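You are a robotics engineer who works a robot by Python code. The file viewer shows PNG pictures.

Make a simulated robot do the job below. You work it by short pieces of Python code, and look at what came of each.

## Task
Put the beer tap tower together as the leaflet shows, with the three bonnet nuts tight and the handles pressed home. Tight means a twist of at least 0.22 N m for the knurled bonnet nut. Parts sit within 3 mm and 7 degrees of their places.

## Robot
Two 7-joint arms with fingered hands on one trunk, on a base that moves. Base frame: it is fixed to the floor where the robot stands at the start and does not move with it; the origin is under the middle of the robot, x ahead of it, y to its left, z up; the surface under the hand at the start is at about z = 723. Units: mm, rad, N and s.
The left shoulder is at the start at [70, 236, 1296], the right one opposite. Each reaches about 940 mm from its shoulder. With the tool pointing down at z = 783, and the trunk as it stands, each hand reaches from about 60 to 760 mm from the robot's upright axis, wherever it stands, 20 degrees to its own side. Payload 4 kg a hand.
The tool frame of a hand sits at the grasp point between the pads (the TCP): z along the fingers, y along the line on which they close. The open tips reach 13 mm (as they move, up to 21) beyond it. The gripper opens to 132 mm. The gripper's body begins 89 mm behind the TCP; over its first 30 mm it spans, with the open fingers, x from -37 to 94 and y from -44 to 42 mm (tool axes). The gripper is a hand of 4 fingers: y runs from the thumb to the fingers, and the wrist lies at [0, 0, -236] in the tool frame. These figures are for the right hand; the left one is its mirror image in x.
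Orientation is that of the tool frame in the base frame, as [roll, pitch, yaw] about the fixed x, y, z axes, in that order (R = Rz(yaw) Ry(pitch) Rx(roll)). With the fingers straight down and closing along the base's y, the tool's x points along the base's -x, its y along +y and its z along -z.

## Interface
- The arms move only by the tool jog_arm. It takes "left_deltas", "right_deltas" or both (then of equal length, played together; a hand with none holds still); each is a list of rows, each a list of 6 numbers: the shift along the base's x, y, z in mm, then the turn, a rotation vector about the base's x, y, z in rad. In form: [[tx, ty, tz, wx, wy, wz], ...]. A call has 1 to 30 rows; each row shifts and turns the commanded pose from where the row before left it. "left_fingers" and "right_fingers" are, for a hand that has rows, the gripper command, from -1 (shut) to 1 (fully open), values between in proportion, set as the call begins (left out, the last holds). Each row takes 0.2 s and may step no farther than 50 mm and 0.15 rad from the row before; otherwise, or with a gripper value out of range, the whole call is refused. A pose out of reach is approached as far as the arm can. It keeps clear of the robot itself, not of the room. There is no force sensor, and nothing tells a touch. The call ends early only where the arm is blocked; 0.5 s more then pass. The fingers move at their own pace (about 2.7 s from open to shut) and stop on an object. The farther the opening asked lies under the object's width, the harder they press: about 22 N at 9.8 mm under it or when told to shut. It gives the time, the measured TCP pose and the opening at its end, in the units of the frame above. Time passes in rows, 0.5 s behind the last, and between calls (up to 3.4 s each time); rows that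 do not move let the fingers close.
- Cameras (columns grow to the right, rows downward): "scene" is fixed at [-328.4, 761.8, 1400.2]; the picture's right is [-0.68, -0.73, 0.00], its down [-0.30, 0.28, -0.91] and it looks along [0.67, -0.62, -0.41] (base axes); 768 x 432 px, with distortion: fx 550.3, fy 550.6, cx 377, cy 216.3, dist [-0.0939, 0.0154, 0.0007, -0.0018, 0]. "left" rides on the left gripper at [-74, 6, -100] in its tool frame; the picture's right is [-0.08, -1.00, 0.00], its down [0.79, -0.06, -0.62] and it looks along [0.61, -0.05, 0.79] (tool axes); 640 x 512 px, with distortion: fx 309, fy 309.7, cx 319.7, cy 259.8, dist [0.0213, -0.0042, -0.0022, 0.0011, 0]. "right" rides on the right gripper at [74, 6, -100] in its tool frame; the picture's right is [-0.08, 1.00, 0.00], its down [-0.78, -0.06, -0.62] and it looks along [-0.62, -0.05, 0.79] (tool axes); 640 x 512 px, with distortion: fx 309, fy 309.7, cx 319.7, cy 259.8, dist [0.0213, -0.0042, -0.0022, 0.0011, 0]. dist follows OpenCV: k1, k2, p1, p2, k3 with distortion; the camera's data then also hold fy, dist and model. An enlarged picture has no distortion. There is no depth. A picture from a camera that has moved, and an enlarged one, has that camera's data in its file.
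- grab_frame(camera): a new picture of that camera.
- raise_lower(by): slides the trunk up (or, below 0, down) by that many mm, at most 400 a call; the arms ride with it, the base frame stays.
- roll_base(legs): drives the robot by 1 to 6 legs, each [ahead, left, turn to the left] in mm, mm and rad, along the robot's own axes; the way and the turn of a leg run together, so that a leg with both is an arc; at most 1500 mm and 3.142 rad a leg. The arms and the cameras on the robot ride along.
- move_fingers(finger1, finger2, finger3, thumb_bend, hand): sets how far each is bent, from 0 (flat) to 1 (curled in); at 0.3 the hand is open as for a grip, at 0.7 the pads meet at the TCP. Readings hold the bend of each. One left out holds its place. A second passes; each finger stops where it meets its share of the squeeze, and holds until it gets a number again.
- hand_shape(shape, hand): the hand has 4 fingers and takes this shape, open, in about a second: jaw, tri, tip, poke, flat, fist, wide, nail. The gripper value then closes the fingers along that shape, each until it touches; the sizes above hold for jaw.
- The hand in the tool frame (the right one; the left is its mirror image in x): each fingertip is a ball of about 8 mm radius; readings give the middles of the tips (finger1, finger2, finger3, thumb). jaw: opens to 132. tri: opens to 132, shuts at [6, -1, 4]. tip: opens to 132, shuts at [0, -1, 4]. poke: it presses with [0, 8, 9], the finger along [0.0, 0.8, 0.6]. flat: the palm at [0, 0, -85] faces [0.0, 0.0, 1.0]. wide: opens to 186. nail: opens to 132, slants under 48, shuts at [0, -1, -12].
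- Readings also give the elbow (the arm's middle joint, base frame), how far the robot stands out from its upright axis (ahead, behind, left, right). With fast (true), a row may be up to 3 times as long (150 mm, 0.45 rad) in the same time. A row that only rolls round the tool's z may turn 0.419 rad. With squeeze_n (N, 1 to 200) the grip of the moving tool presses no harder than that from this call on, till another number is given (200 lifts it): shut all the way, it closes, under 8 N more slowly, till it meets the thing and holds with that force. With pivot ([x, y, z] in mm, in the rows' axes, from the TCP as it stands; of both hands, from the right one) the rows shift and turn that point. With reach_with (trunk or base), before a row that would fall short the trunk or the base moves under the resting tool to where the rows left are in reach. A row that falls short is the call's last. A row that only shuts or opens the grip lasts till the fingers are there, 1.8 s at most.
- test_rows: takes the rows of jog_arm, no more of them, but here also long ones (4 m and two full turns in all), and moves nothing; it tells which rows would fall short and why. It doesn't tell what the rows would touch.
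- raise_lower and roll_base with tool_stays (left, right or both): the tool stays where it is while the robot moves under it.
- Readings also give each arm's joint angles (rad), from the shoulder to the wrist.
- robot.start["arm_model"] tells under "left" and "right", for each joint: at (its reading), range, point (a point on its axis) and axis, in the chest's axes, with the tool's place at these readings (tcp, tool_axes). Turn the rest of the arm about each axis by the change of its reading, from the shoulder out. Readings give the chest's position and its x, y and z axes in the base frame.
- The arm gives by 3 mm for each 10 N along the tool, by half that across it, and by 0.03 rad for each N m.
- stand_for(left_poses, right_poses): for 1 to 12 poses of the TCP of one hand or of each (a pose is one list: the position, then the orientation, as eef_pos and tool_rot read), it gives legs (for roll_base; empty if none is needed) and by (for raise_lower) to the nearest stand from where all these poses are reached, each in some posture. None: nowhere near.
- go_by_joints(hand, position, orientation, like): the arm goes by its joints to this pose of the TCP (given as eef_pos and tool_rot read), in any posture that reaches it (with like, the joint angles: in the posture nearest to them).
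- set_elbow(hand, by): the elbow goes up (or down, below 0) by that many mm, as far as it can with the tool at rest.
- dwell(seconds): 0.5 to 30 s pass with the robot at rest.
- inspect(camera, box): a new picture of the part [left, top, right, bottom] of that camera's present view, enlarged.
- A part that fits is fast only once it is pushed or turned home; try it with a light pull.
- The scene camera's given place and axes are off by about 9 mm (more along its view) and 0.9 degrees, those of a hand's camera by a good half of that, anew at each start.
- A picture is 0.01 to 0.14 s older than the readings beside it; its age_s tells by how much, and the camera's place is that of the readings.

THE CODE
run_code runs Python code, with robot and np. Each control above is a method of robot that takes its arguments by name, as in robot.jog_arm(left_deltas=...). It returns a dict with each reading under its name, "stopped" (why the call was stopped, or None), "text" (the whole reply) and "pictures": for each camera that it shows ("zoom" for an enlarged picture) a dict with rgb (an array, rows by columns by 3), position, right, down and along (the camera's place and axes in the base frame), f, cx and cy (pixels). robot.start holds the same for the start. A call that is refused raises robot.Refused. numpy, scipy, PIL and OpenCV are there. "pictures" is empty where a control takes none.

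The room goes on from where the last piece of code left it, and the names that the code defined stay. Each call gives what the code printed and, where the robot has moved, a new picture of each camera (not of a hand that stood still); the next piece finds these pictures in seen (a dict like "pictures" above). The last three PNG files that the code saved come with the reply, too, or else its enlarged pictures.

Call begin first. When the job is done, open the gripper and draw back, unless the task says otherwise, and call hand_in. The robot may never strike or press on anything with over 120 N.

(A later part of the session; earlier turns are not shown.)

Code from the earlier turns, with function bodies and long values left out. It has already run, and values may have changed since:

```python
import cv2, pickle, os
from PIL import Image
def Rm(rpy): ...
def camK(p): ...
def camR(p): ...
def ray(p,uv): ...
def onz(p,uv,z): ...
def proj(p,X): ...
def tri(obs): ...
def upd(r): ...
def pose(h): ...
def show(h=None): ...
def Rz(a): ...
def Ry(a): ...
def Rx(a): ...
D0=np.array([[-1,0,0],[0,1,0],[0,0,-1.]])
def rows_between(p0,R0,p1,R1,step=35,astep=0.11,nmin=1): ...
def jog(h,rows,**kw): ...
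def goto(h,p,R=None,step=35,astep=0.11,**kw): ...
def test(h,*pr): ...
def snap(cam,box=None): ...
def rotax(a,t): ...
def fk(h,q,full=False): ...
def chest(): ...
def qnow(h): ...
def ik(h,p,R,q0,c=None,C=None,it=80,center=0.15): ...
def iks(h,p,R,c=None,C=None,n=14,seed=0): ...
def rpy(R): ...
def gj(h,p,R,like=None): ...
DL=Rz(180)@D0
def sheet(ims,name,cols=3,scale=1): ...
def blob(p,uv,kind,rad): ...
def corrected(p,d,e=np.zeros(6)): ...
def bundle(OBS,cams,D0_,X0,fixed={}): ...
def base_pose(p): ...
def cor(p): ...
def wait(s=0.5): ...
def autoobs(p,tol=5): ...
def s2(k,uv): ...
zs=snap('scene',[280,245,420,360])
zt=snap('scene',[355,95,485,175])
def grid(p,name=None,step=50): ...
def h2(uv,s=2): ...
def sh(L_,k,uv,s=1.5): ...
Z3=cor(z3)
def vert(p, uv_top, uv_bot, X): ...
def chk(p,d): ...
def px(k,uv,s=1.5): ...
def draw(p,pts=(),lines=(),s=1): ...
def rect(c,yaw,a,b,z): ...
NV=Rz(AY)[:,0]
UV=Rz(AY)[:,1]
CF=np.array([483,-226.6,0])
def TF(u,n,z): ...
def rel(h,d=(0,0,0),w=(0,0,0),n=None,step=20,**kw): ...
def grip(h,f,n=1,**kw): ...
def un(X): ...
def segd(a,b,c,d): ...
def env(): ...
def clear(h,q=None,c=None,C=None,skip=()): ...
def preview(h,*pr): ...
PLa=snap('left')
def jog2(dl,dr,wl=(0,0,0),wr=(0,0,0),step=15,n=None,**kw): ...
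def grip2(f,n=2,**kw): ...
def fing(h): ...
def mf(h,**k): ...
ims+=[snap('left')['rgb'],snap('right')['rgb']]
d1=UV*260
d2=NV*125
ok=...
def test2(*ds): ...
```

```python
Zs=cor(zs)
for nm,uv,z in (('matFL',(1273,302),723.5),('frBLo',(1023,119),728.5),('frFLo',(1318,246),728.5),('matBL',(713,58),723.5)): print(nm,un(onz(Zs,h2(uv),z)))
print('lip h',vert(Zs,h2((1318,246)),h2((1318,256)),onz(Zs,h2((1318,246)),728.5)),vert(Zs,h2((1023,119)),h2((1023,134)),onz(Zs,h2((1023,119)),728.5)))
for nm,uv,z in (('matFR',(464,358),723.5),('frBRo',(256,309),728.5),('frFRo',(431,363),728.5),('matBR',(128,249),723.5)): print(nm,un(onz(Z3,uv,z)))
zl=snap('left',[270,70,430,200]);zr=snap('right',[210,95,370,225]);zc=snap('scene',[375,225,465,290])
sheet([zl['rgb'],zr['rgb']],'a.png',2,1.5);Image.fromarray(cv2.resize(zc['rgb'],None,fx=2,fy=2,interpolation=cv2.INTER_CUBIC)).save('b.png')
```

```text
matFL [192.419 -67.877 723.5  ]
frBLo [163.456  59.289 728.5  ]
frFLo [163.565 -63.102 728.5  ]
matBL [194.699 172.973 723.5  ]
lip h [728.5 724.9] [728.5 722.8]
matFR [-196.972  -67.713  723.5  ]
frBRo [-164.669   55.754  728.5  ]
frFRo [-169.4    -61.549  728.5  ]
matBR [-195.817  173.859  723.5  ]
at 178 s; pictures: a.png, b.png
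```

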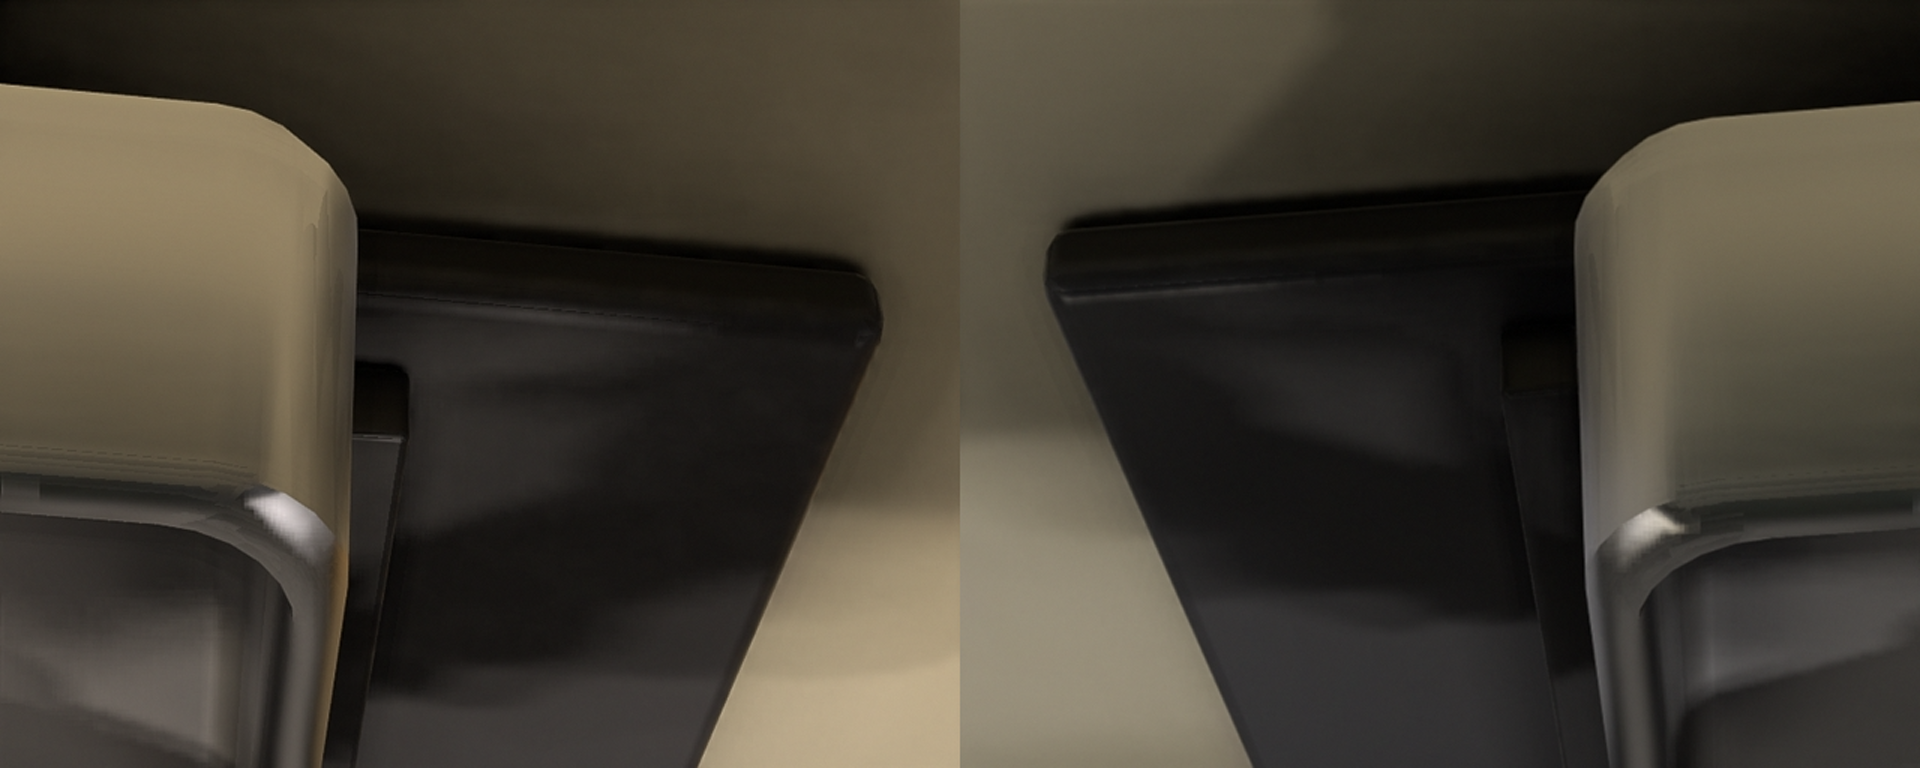

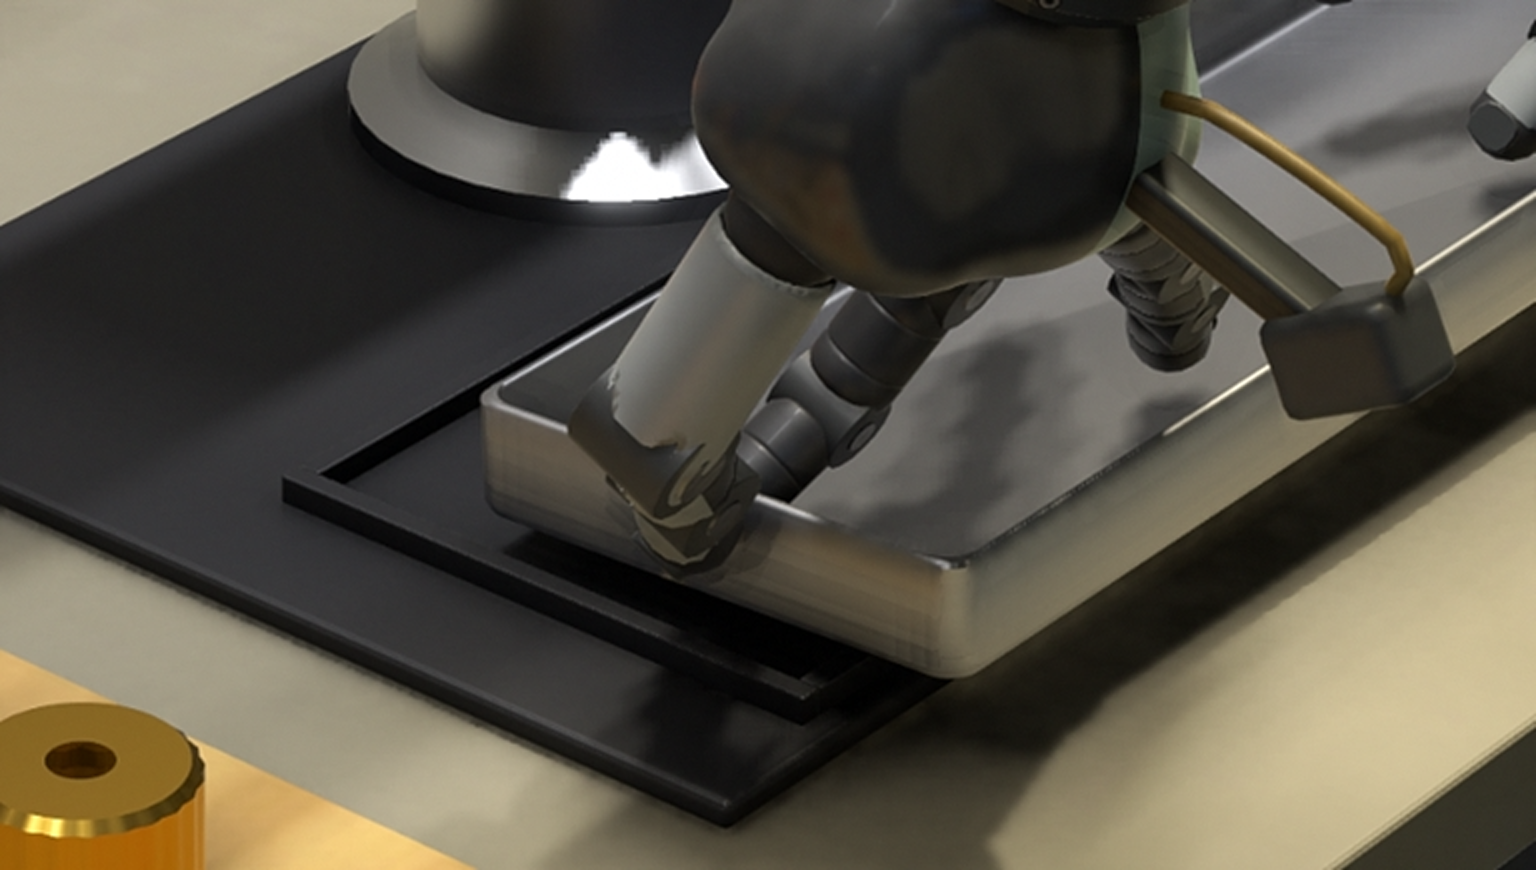

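```python
def onplane(p,uv,nrm,d):
    o,v=ray(p,uv);return o+v*(d-(o-CF)@nrm)/(v@nrm)
def on_u(p,uv,u): return un(onplane(p,uv,UV,u))
def on_n(p,uv,n): return un(onplane(p,uv,NV,n))
ZL,ZR,ZC=cor(zl),cor(zr),cor(zc)
print('lip L',un(onz(ZL,px(0,(409,442)),728.5)),'lip R',un(onz(ZR,px(1,(1502,392)),728.5)))
print('mat L',un(onz(ZL,px(0,(882,345)),723.5)),'mat R',un(onz(ZR,px(1,(1048,297)),723.5)))
print('wall L',on_n(ZL,px(0,(357,225)),-87),on_n(ZL,px(0,(349,570)),-87),'wall R',on_n(ZR,px(1,(1575,230)),-87),on_n(ZR,px(1,(1585,580)),-87))
print('scene lip',un(onz(ZC,h2((283,477)),728.5)),un(onz(ZC,h2((803,700)),728.5)),'inner',un(onz(ZC,h2((318,474)),728.5)),un(onz(ZC,h2((800,683)),728.5)))
for uv in ((478,398),(958,577),(484,505),(952,688)): print('tray',on_u(ZC,h2(uv),156.5))
print(un(pose('left')[0]),un(pose('right')[0]))
```

```text
lip L [165.929 -60.099 728.5  ] lip R [-166.856  -58.229  728.5  ]
mat L [194.688 -66.449 723.5  ] mat R [-195.612  -64.161  723.5  ]
wall L [160.088 -87.    744.052] [160.219 -87.    765.157] wall R [-159.961  -87.     747.153] [-159.907  -87.     767.846]
scene lip [163.234  59.527 728.5  ] [163.122 -61.69  728.5  ] inner [158.088  55.363 728.5  ] [158.865 -57.783 728.5  ]
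tray [156.5    18.472 757.311]
tray [156.5   -88.948 761.004]
tray [156.5    16.717 735.676]
tray [156.5   -88.743 738.682]
[160.976 -39.618 761.6  ] [-159.014  -39.542  760.6  ]
at 178 s; pictures: none, as the robot has not moved
```

```python
d=NV*36-UV*0.6;jog2(d,d,step=9);jog2((0,0,-5),(0,0,-5),step=3);wait()
print(un(pose('left')[0]),un(pose('right')[0]),clear('left'),clear('right'))
def look3():
    global zl,zr,zc
    zl=snap('left',[270,60,430,190]);zr=snap('right',[210,85,370,215]);zc=snap('scene',[375,225,465,290])
    br=lambda i:(255*(i/255.)**0.6).astype(np.uint8)
    sheet([br(zl['rgb']),br(zr['rgb'])],'a.png',2,1.5);Image.fromarray(cv2.resize(br(zc['rgb']),None,fx=2,fy=2,interpolation=cv2.INTER_CUBIC)).save('b.png')
look3()
```

```text
[159.991  -2.147 756.2  ] [-160.819   -4.056  754.3  ] [(35, 'palm', 'spoutL'), (58, 'palm', 'tapL')] [(36, 'palm', 'spoutR'), (58, 'palm', 'tapR')]
at 181 s; pictures: scene, right, left, a.png, b.png
```

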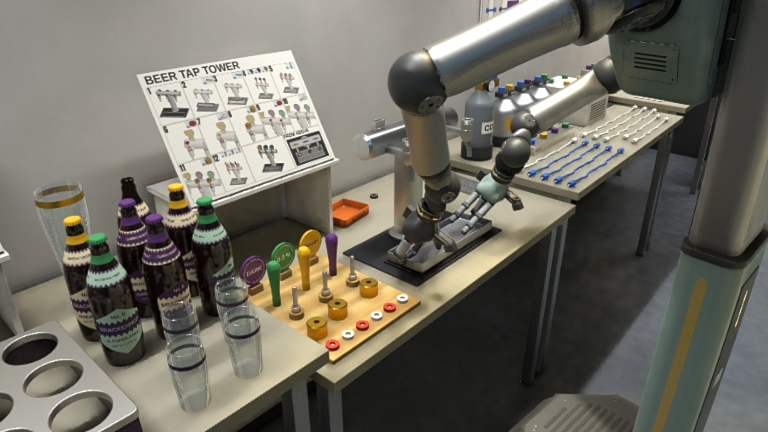

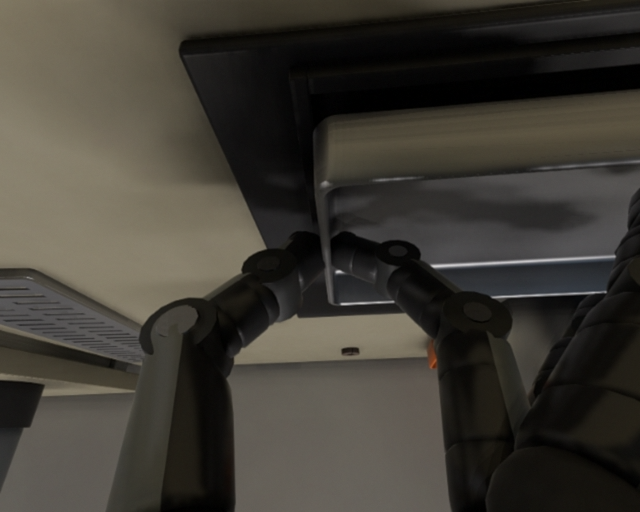

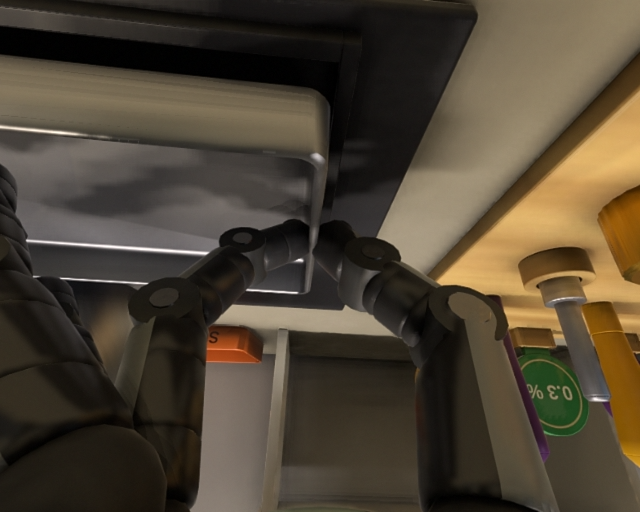

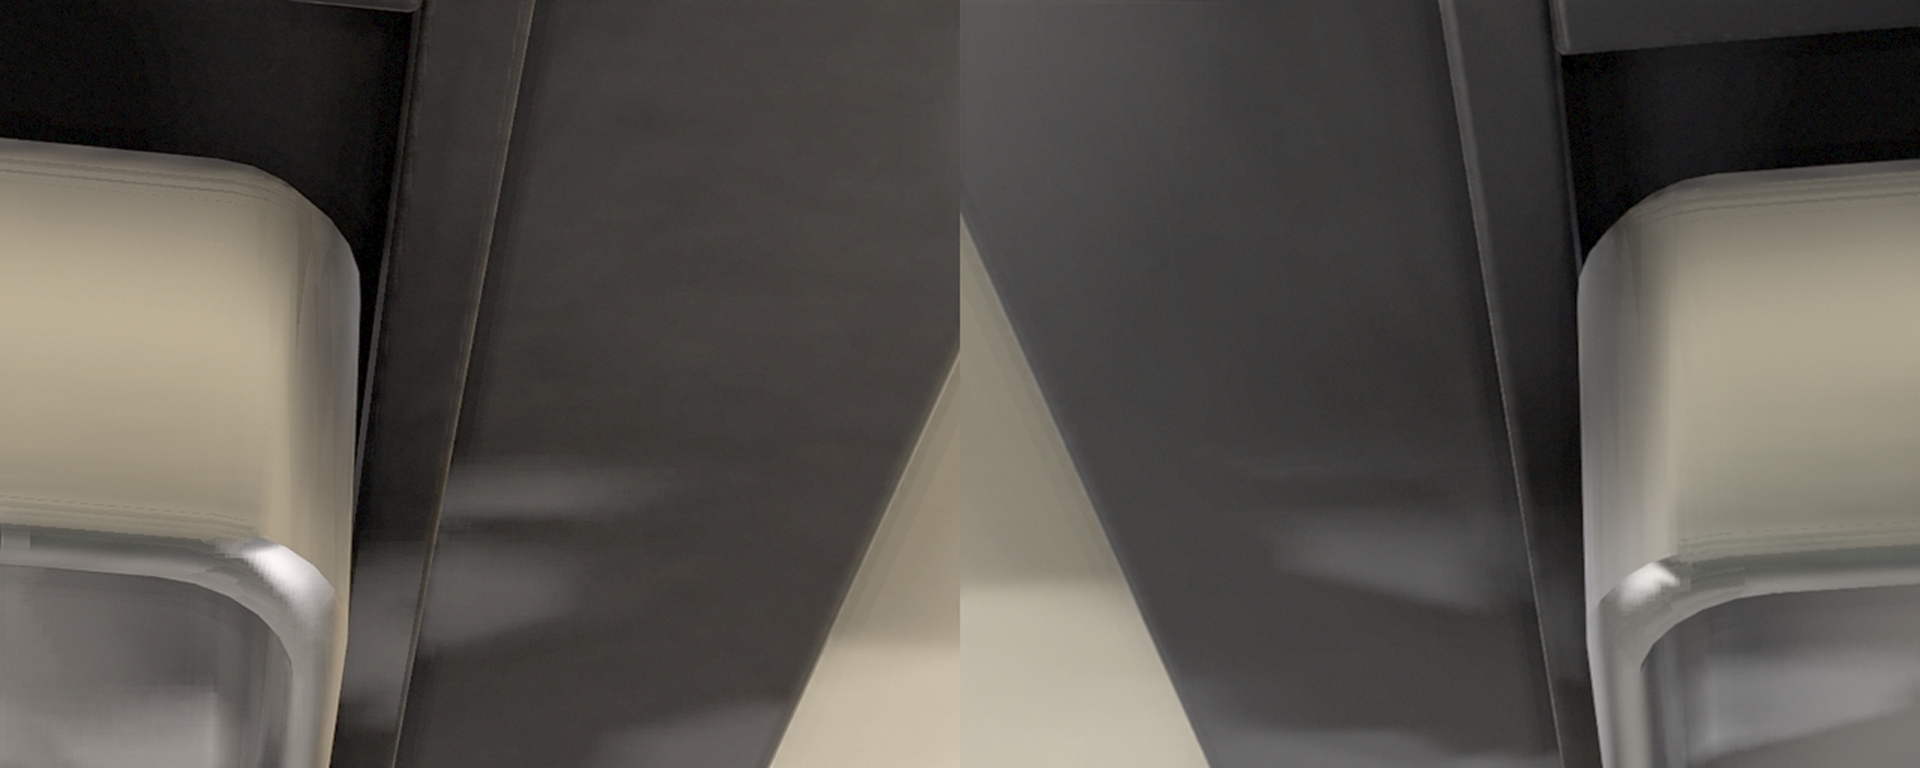

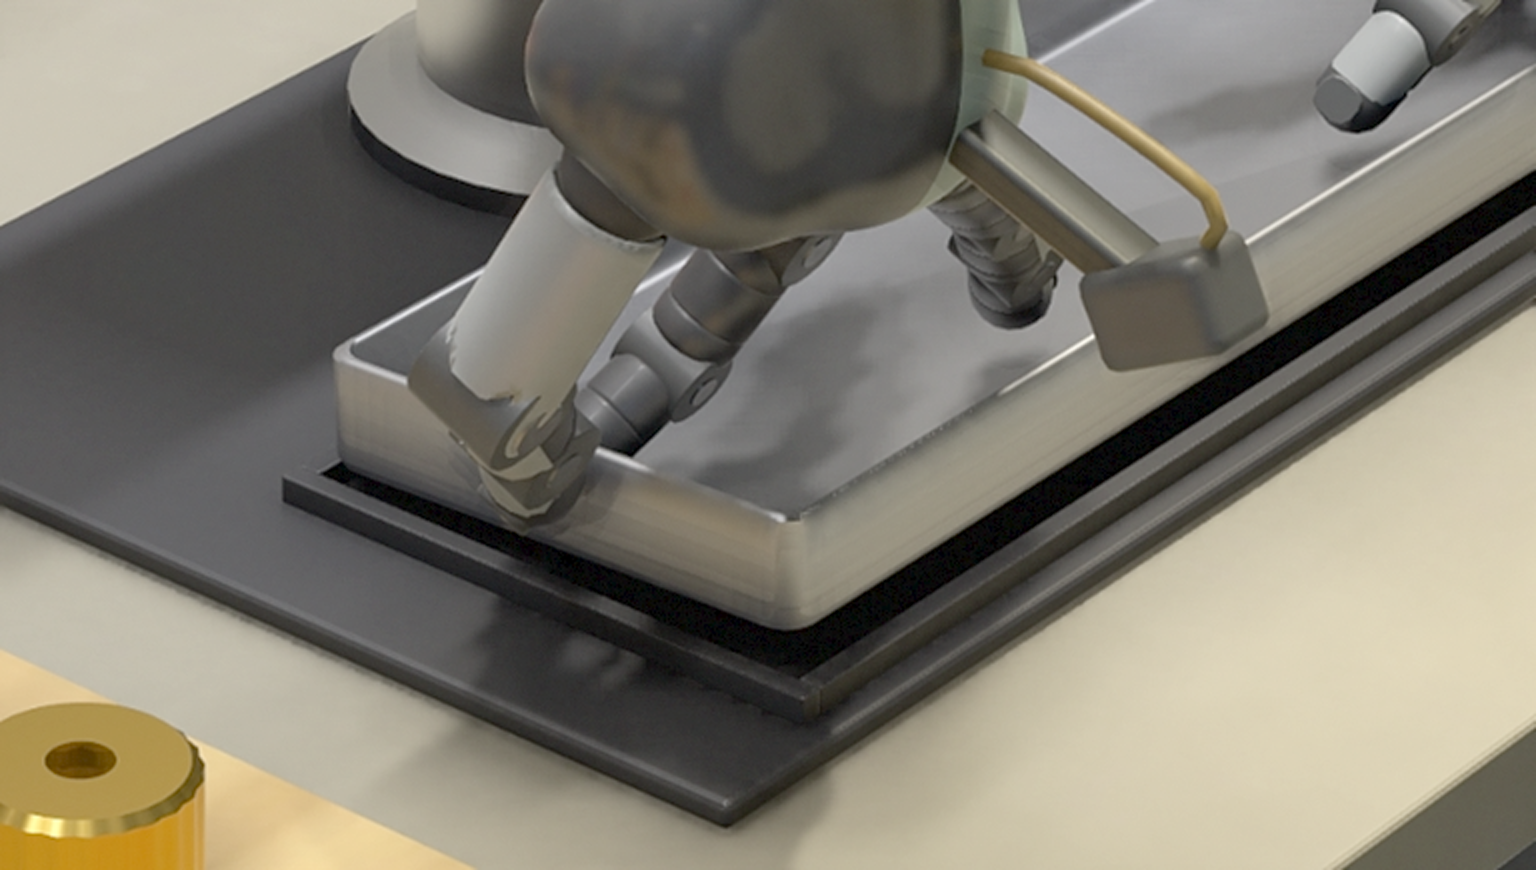

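```python
d=UV*0.8-NV*0.8+[0,0,-5];jog2(d,d+[0,0,0.5],n=3);wait();look3()
print(un(pose('left')[0]),un(pose('right')[0]))
```

```text
[160.056  -2.844 751.3  ] [-159.17    -4.505  750.9  ]
at 182 s; pictures: scene, right, left, a.png, b.png
```

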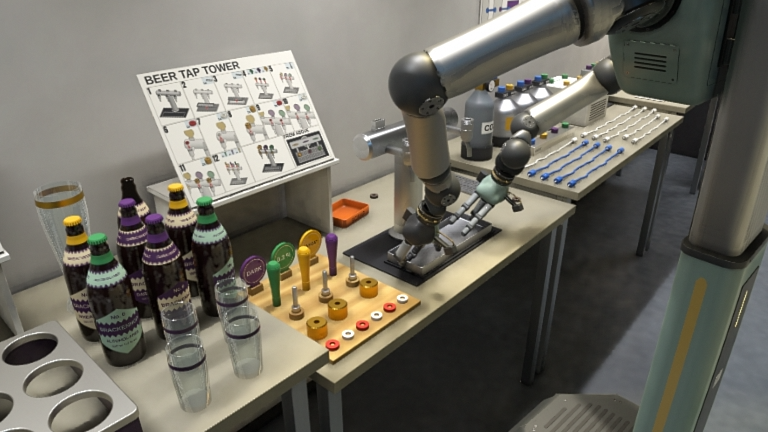

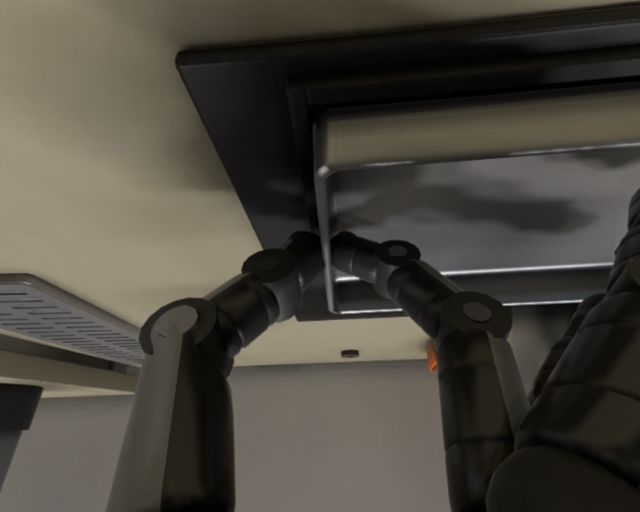

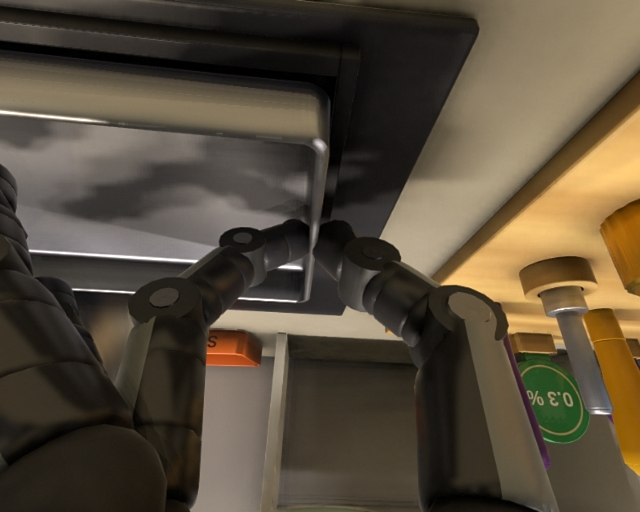

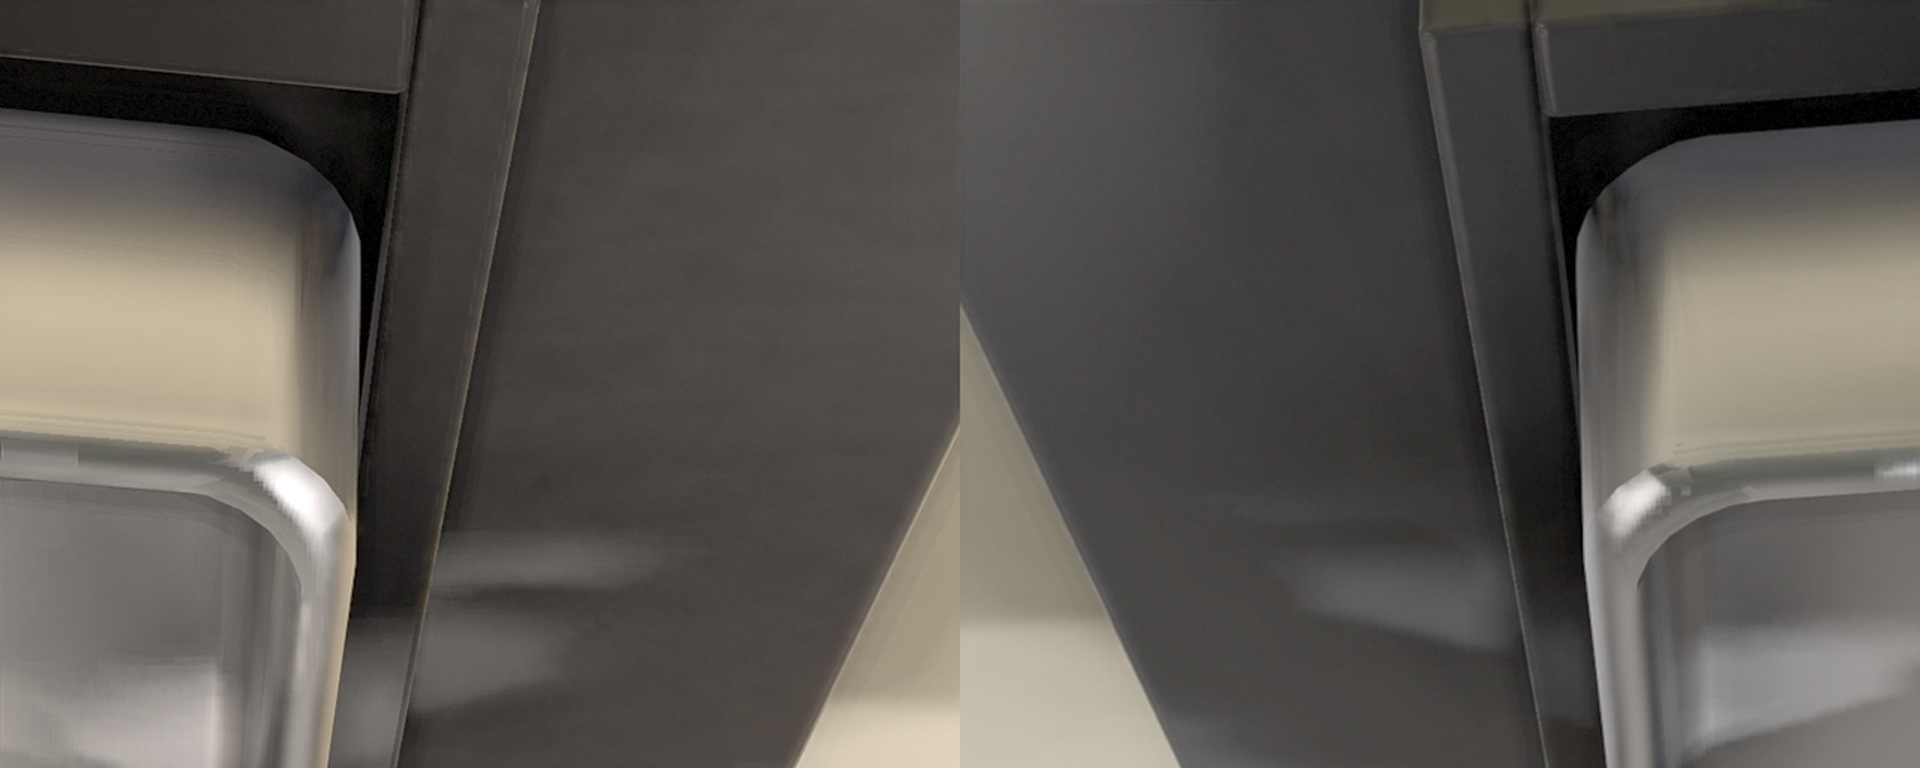

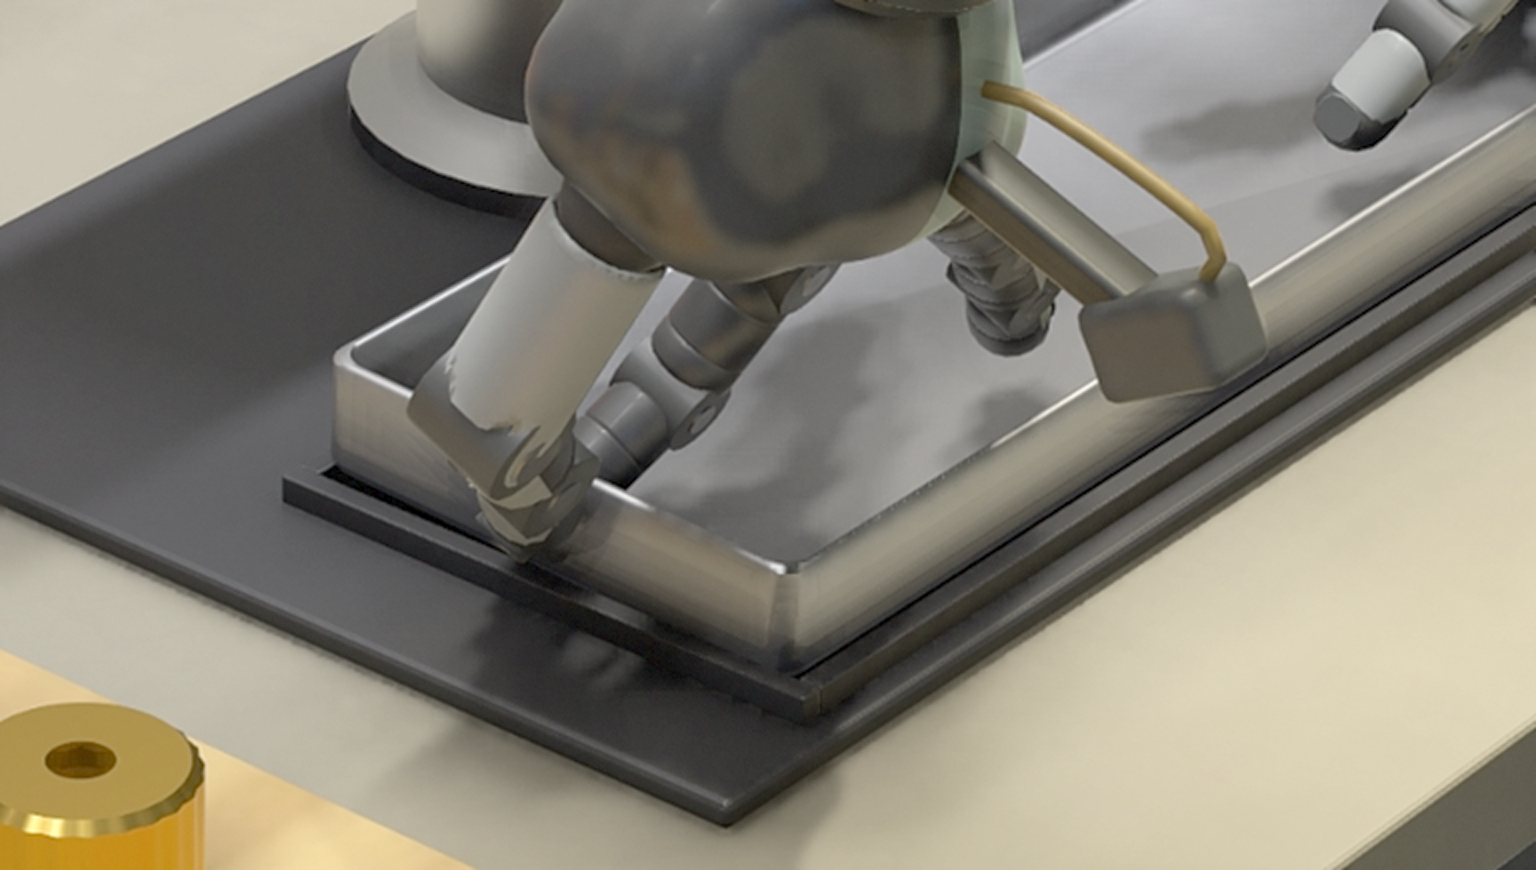

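```python
d=-NV*2.0;jog2(d,d,n=3);jog2((0,0,-3),(0,0,-3),n=3);wait();look3()
print(un(pose('left')[0]),un(pose('right')[0]))
```

```text
[158.876  -5.264 748.5  ] [-159.283   -6.524  748.9  ]
at 185 s; pictures: scene, a.png, b.png
```

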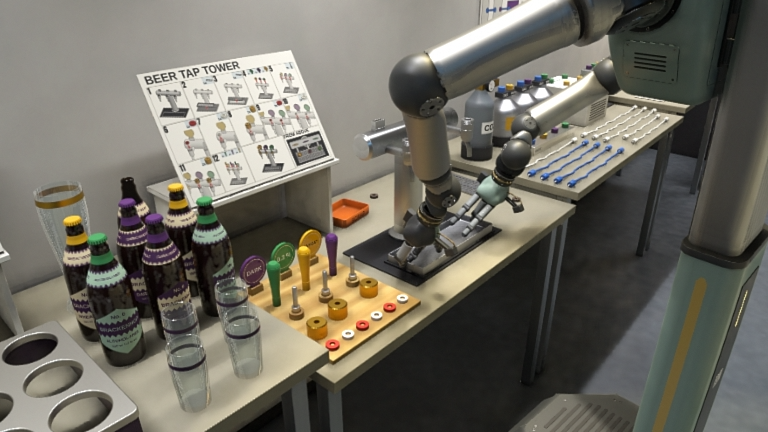

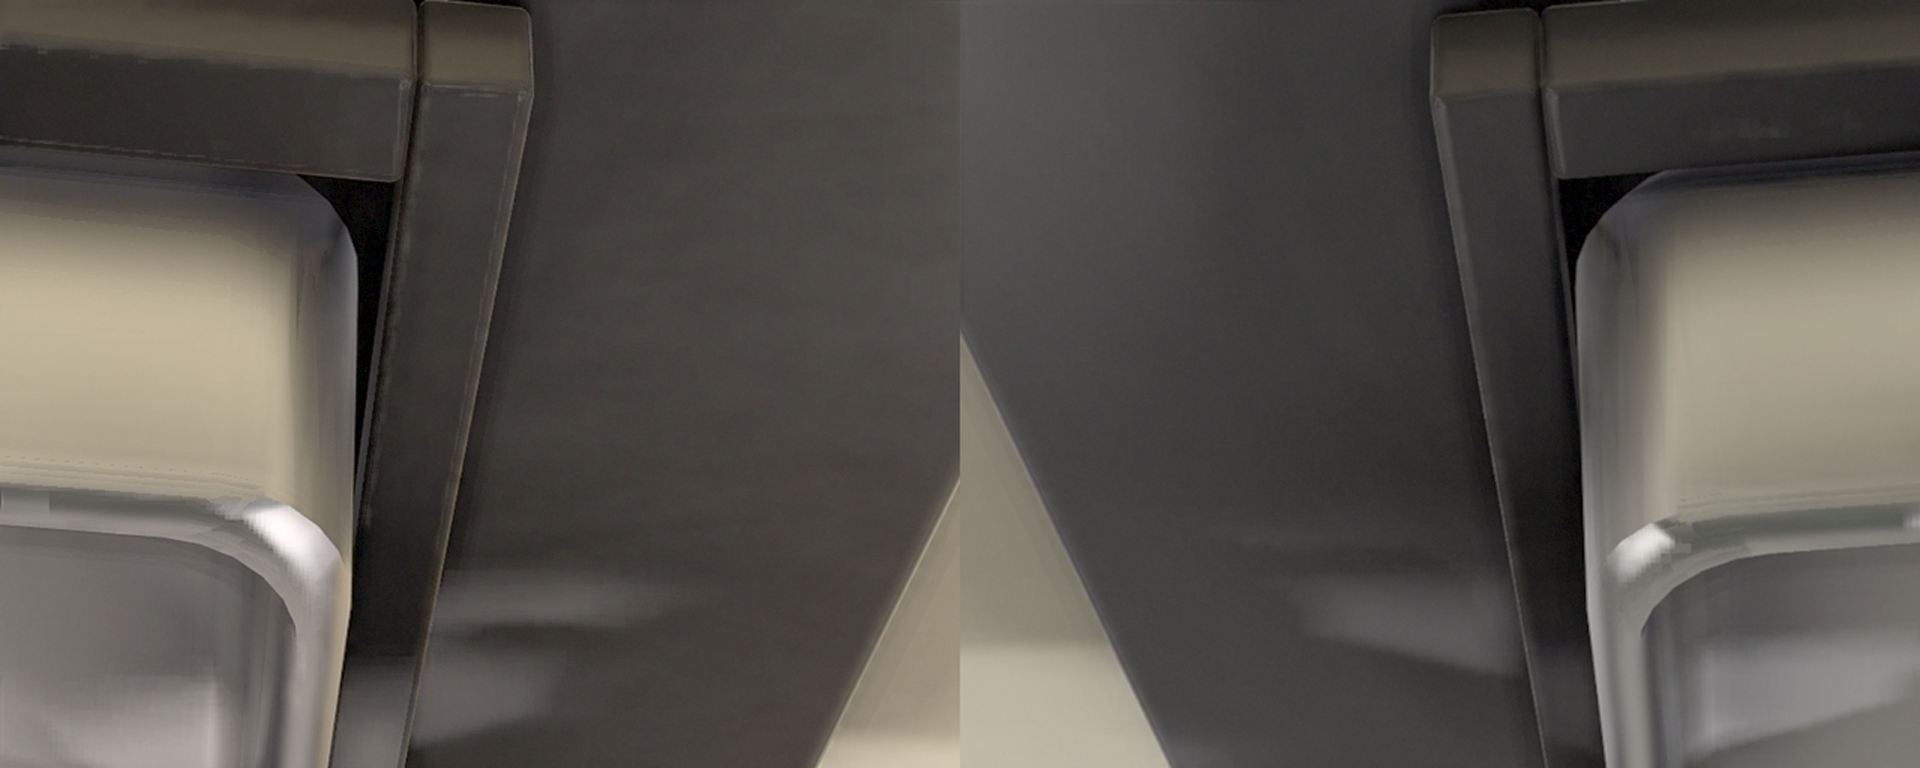

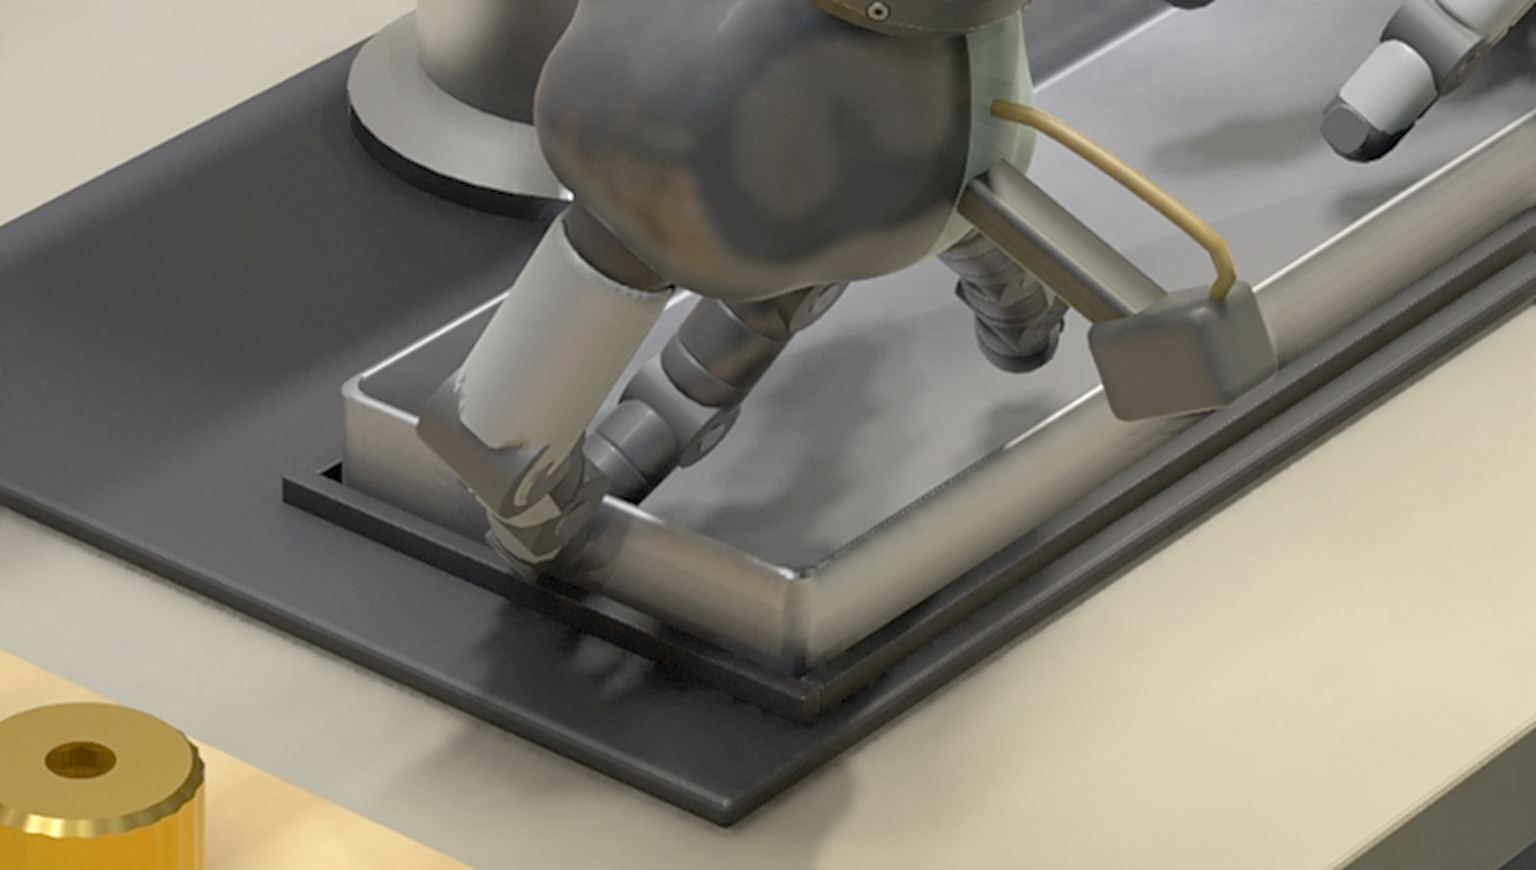

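```python
jog2(UV*0.3+[0,0,-2],UV*0.3+[0,0,-2],n=2);wait()
print(un(pose('left')[0]),un(pose('right')[0]))
TRAYPOSE=(pose('left')[0].copy(),pose('right')[0].copy())
for h in ('left','right'): mf(h,finger2=0.62,thumb_bend=0.62)
d=-NV*10+[0,0,24];jog2(d,d,step=8)
d=-NV*60+[0,0,30];jog2(d,d,step=15);wait()
pl=snap('left');pr=snap('right');zc=snap('scene',[370,205,520,295])
```

```text
[159.619  -5.697 747.3  ] [-159.572   -6.652  747.3  ]
left fingers gap 113.2 bend [0.02, 0.62, 0.0, 0.62] tips [[-23.4, 102.8, -13.3], [-0.5, 21.1, 5.6], [22.2, 104.5, -13.3], [0.1, -23.7, 4.1]]
right fingers gap 114.9 bend [0.0, 0.62, 0.0, 0.62] tips [[22.4, 103.7, -12.9], [-0.1, 20.9, 5.0], [-22.8, 106.2, -16.2], [-0.2, -23.0, 3.5]]
at 193 s; pictures: scene, right, left, 313_zoom.png
```

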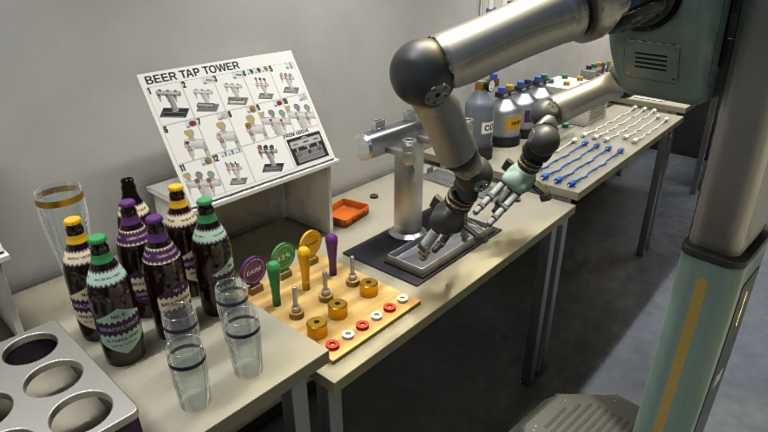

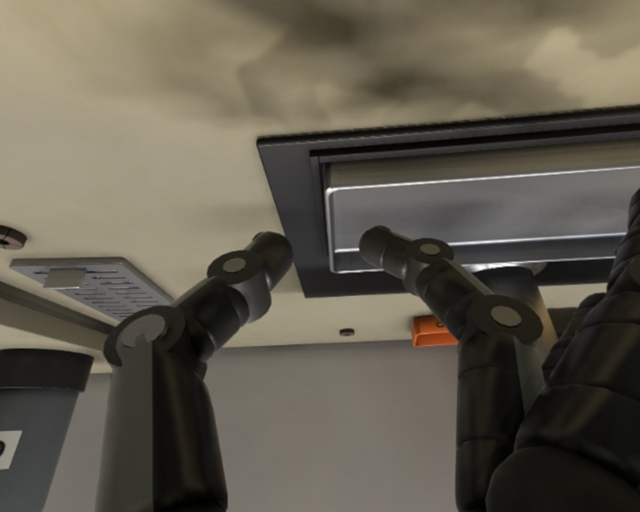

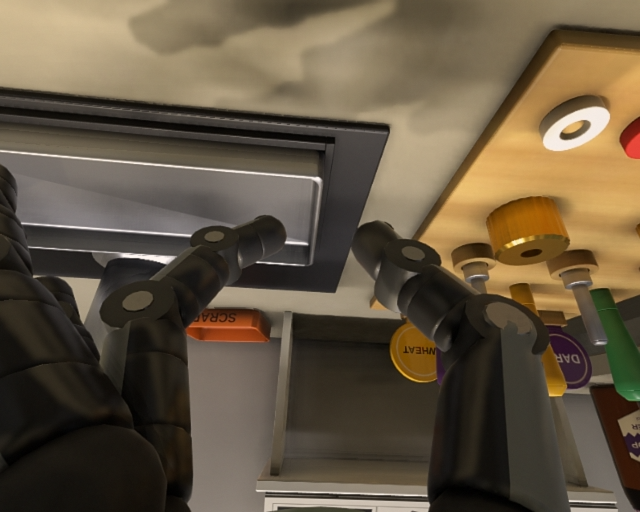

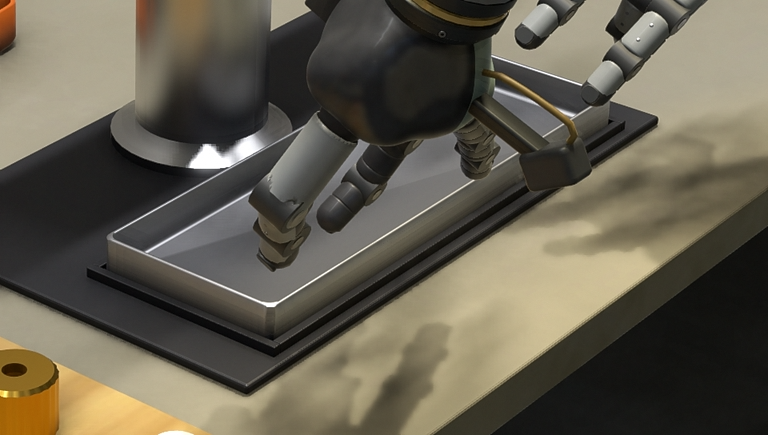

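```python
d=-NV*60+[0,0,40];jog2(d,d,step=25)
w=([250,20,930],Ry(-10)@DL)
if preview('left',w): goto('left',*w)
w=([330,-560,850],D0)
if preview('right',w): goto('right',*w)
upd(robot.hand_shape(shape='jaw',hand='right'))
c,C=chest();print(clear('left',c=c+[140,0,0],C=C),clear('right',c=c+[140,0,0],C=C))
upd(robot.roll_base(legs=[[140,0,0]]));show()
RG=Rz(1.4)@D0
w=([727,-619,800],RG)
if preview('right',w): goto('right',*w)
wait();pg=snap('right');show('right')
Image.fromarray(draw(pg,lines=[rect((727,-619),1.4,310,100,726.5)],s=2)).save('a.png')
```

```text
left preview worst (153, 'palm', 'spoutL') q [ 1.109  1.727 -1.806  2.436 -0.857 -0.546  0.499] ok
left err [-0.1  2.6 -0.8] [-0.203 -0.027  0.193]
right preview worst (149, 'palm', 'spoutR') q [-0.27  -0.239  0.165  2.087 -0.724 -1.845 -1.101] ok
right err [ 1.1 -1.7 -1.3] [ 0.435  0.057 -0.034]
[(117, 'palm', 'tapL'), (134, 'palm', 'spoutL')] [(149, 'palm', 'bar'), (159, 'wrist', 'bar')]
left pos [387.6, 20.2, 928.5] rot [3.138, -0.175, 0.004] gap 113.2 q [1.211, 1.749, -1.916, 2.435, -0.845, -0.552, 0.468] elb [163.6, 212.1, 1375.8]
right pos [471.0, -562.6, 849.3] rot [3.134, -0.001, 3.141] gap 132.1 q [1.201, 0.771, -1.888, 2.054, -1.155, -0.496, 1.21] elb [434.7, -826.2, 1267.3]
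t 201.3 chest [126.6, -367.9, 1375.0]
right preview worst (120, 'wrist', 'co2') q [ 1.243  0.385 -1.907  0.88  -1.025  0.043  0.526] ok
right err [-2.1  0.6 -1.3] [-0.388  0.391  0.24 ]
right pos [724.8, -618.7, 798.8] rot [-3.136, -0.003, -3.117] gap 132.1 q [1.236, 0.405, -1.868, 0.915, -1.047, -0.002, 0.522] elb [498.5, -716.1, 1256.9]
t 203.9 chest [125.8, -368.0, 1373.3]
at 204 s; pictures: scene, right, left, a.png
```

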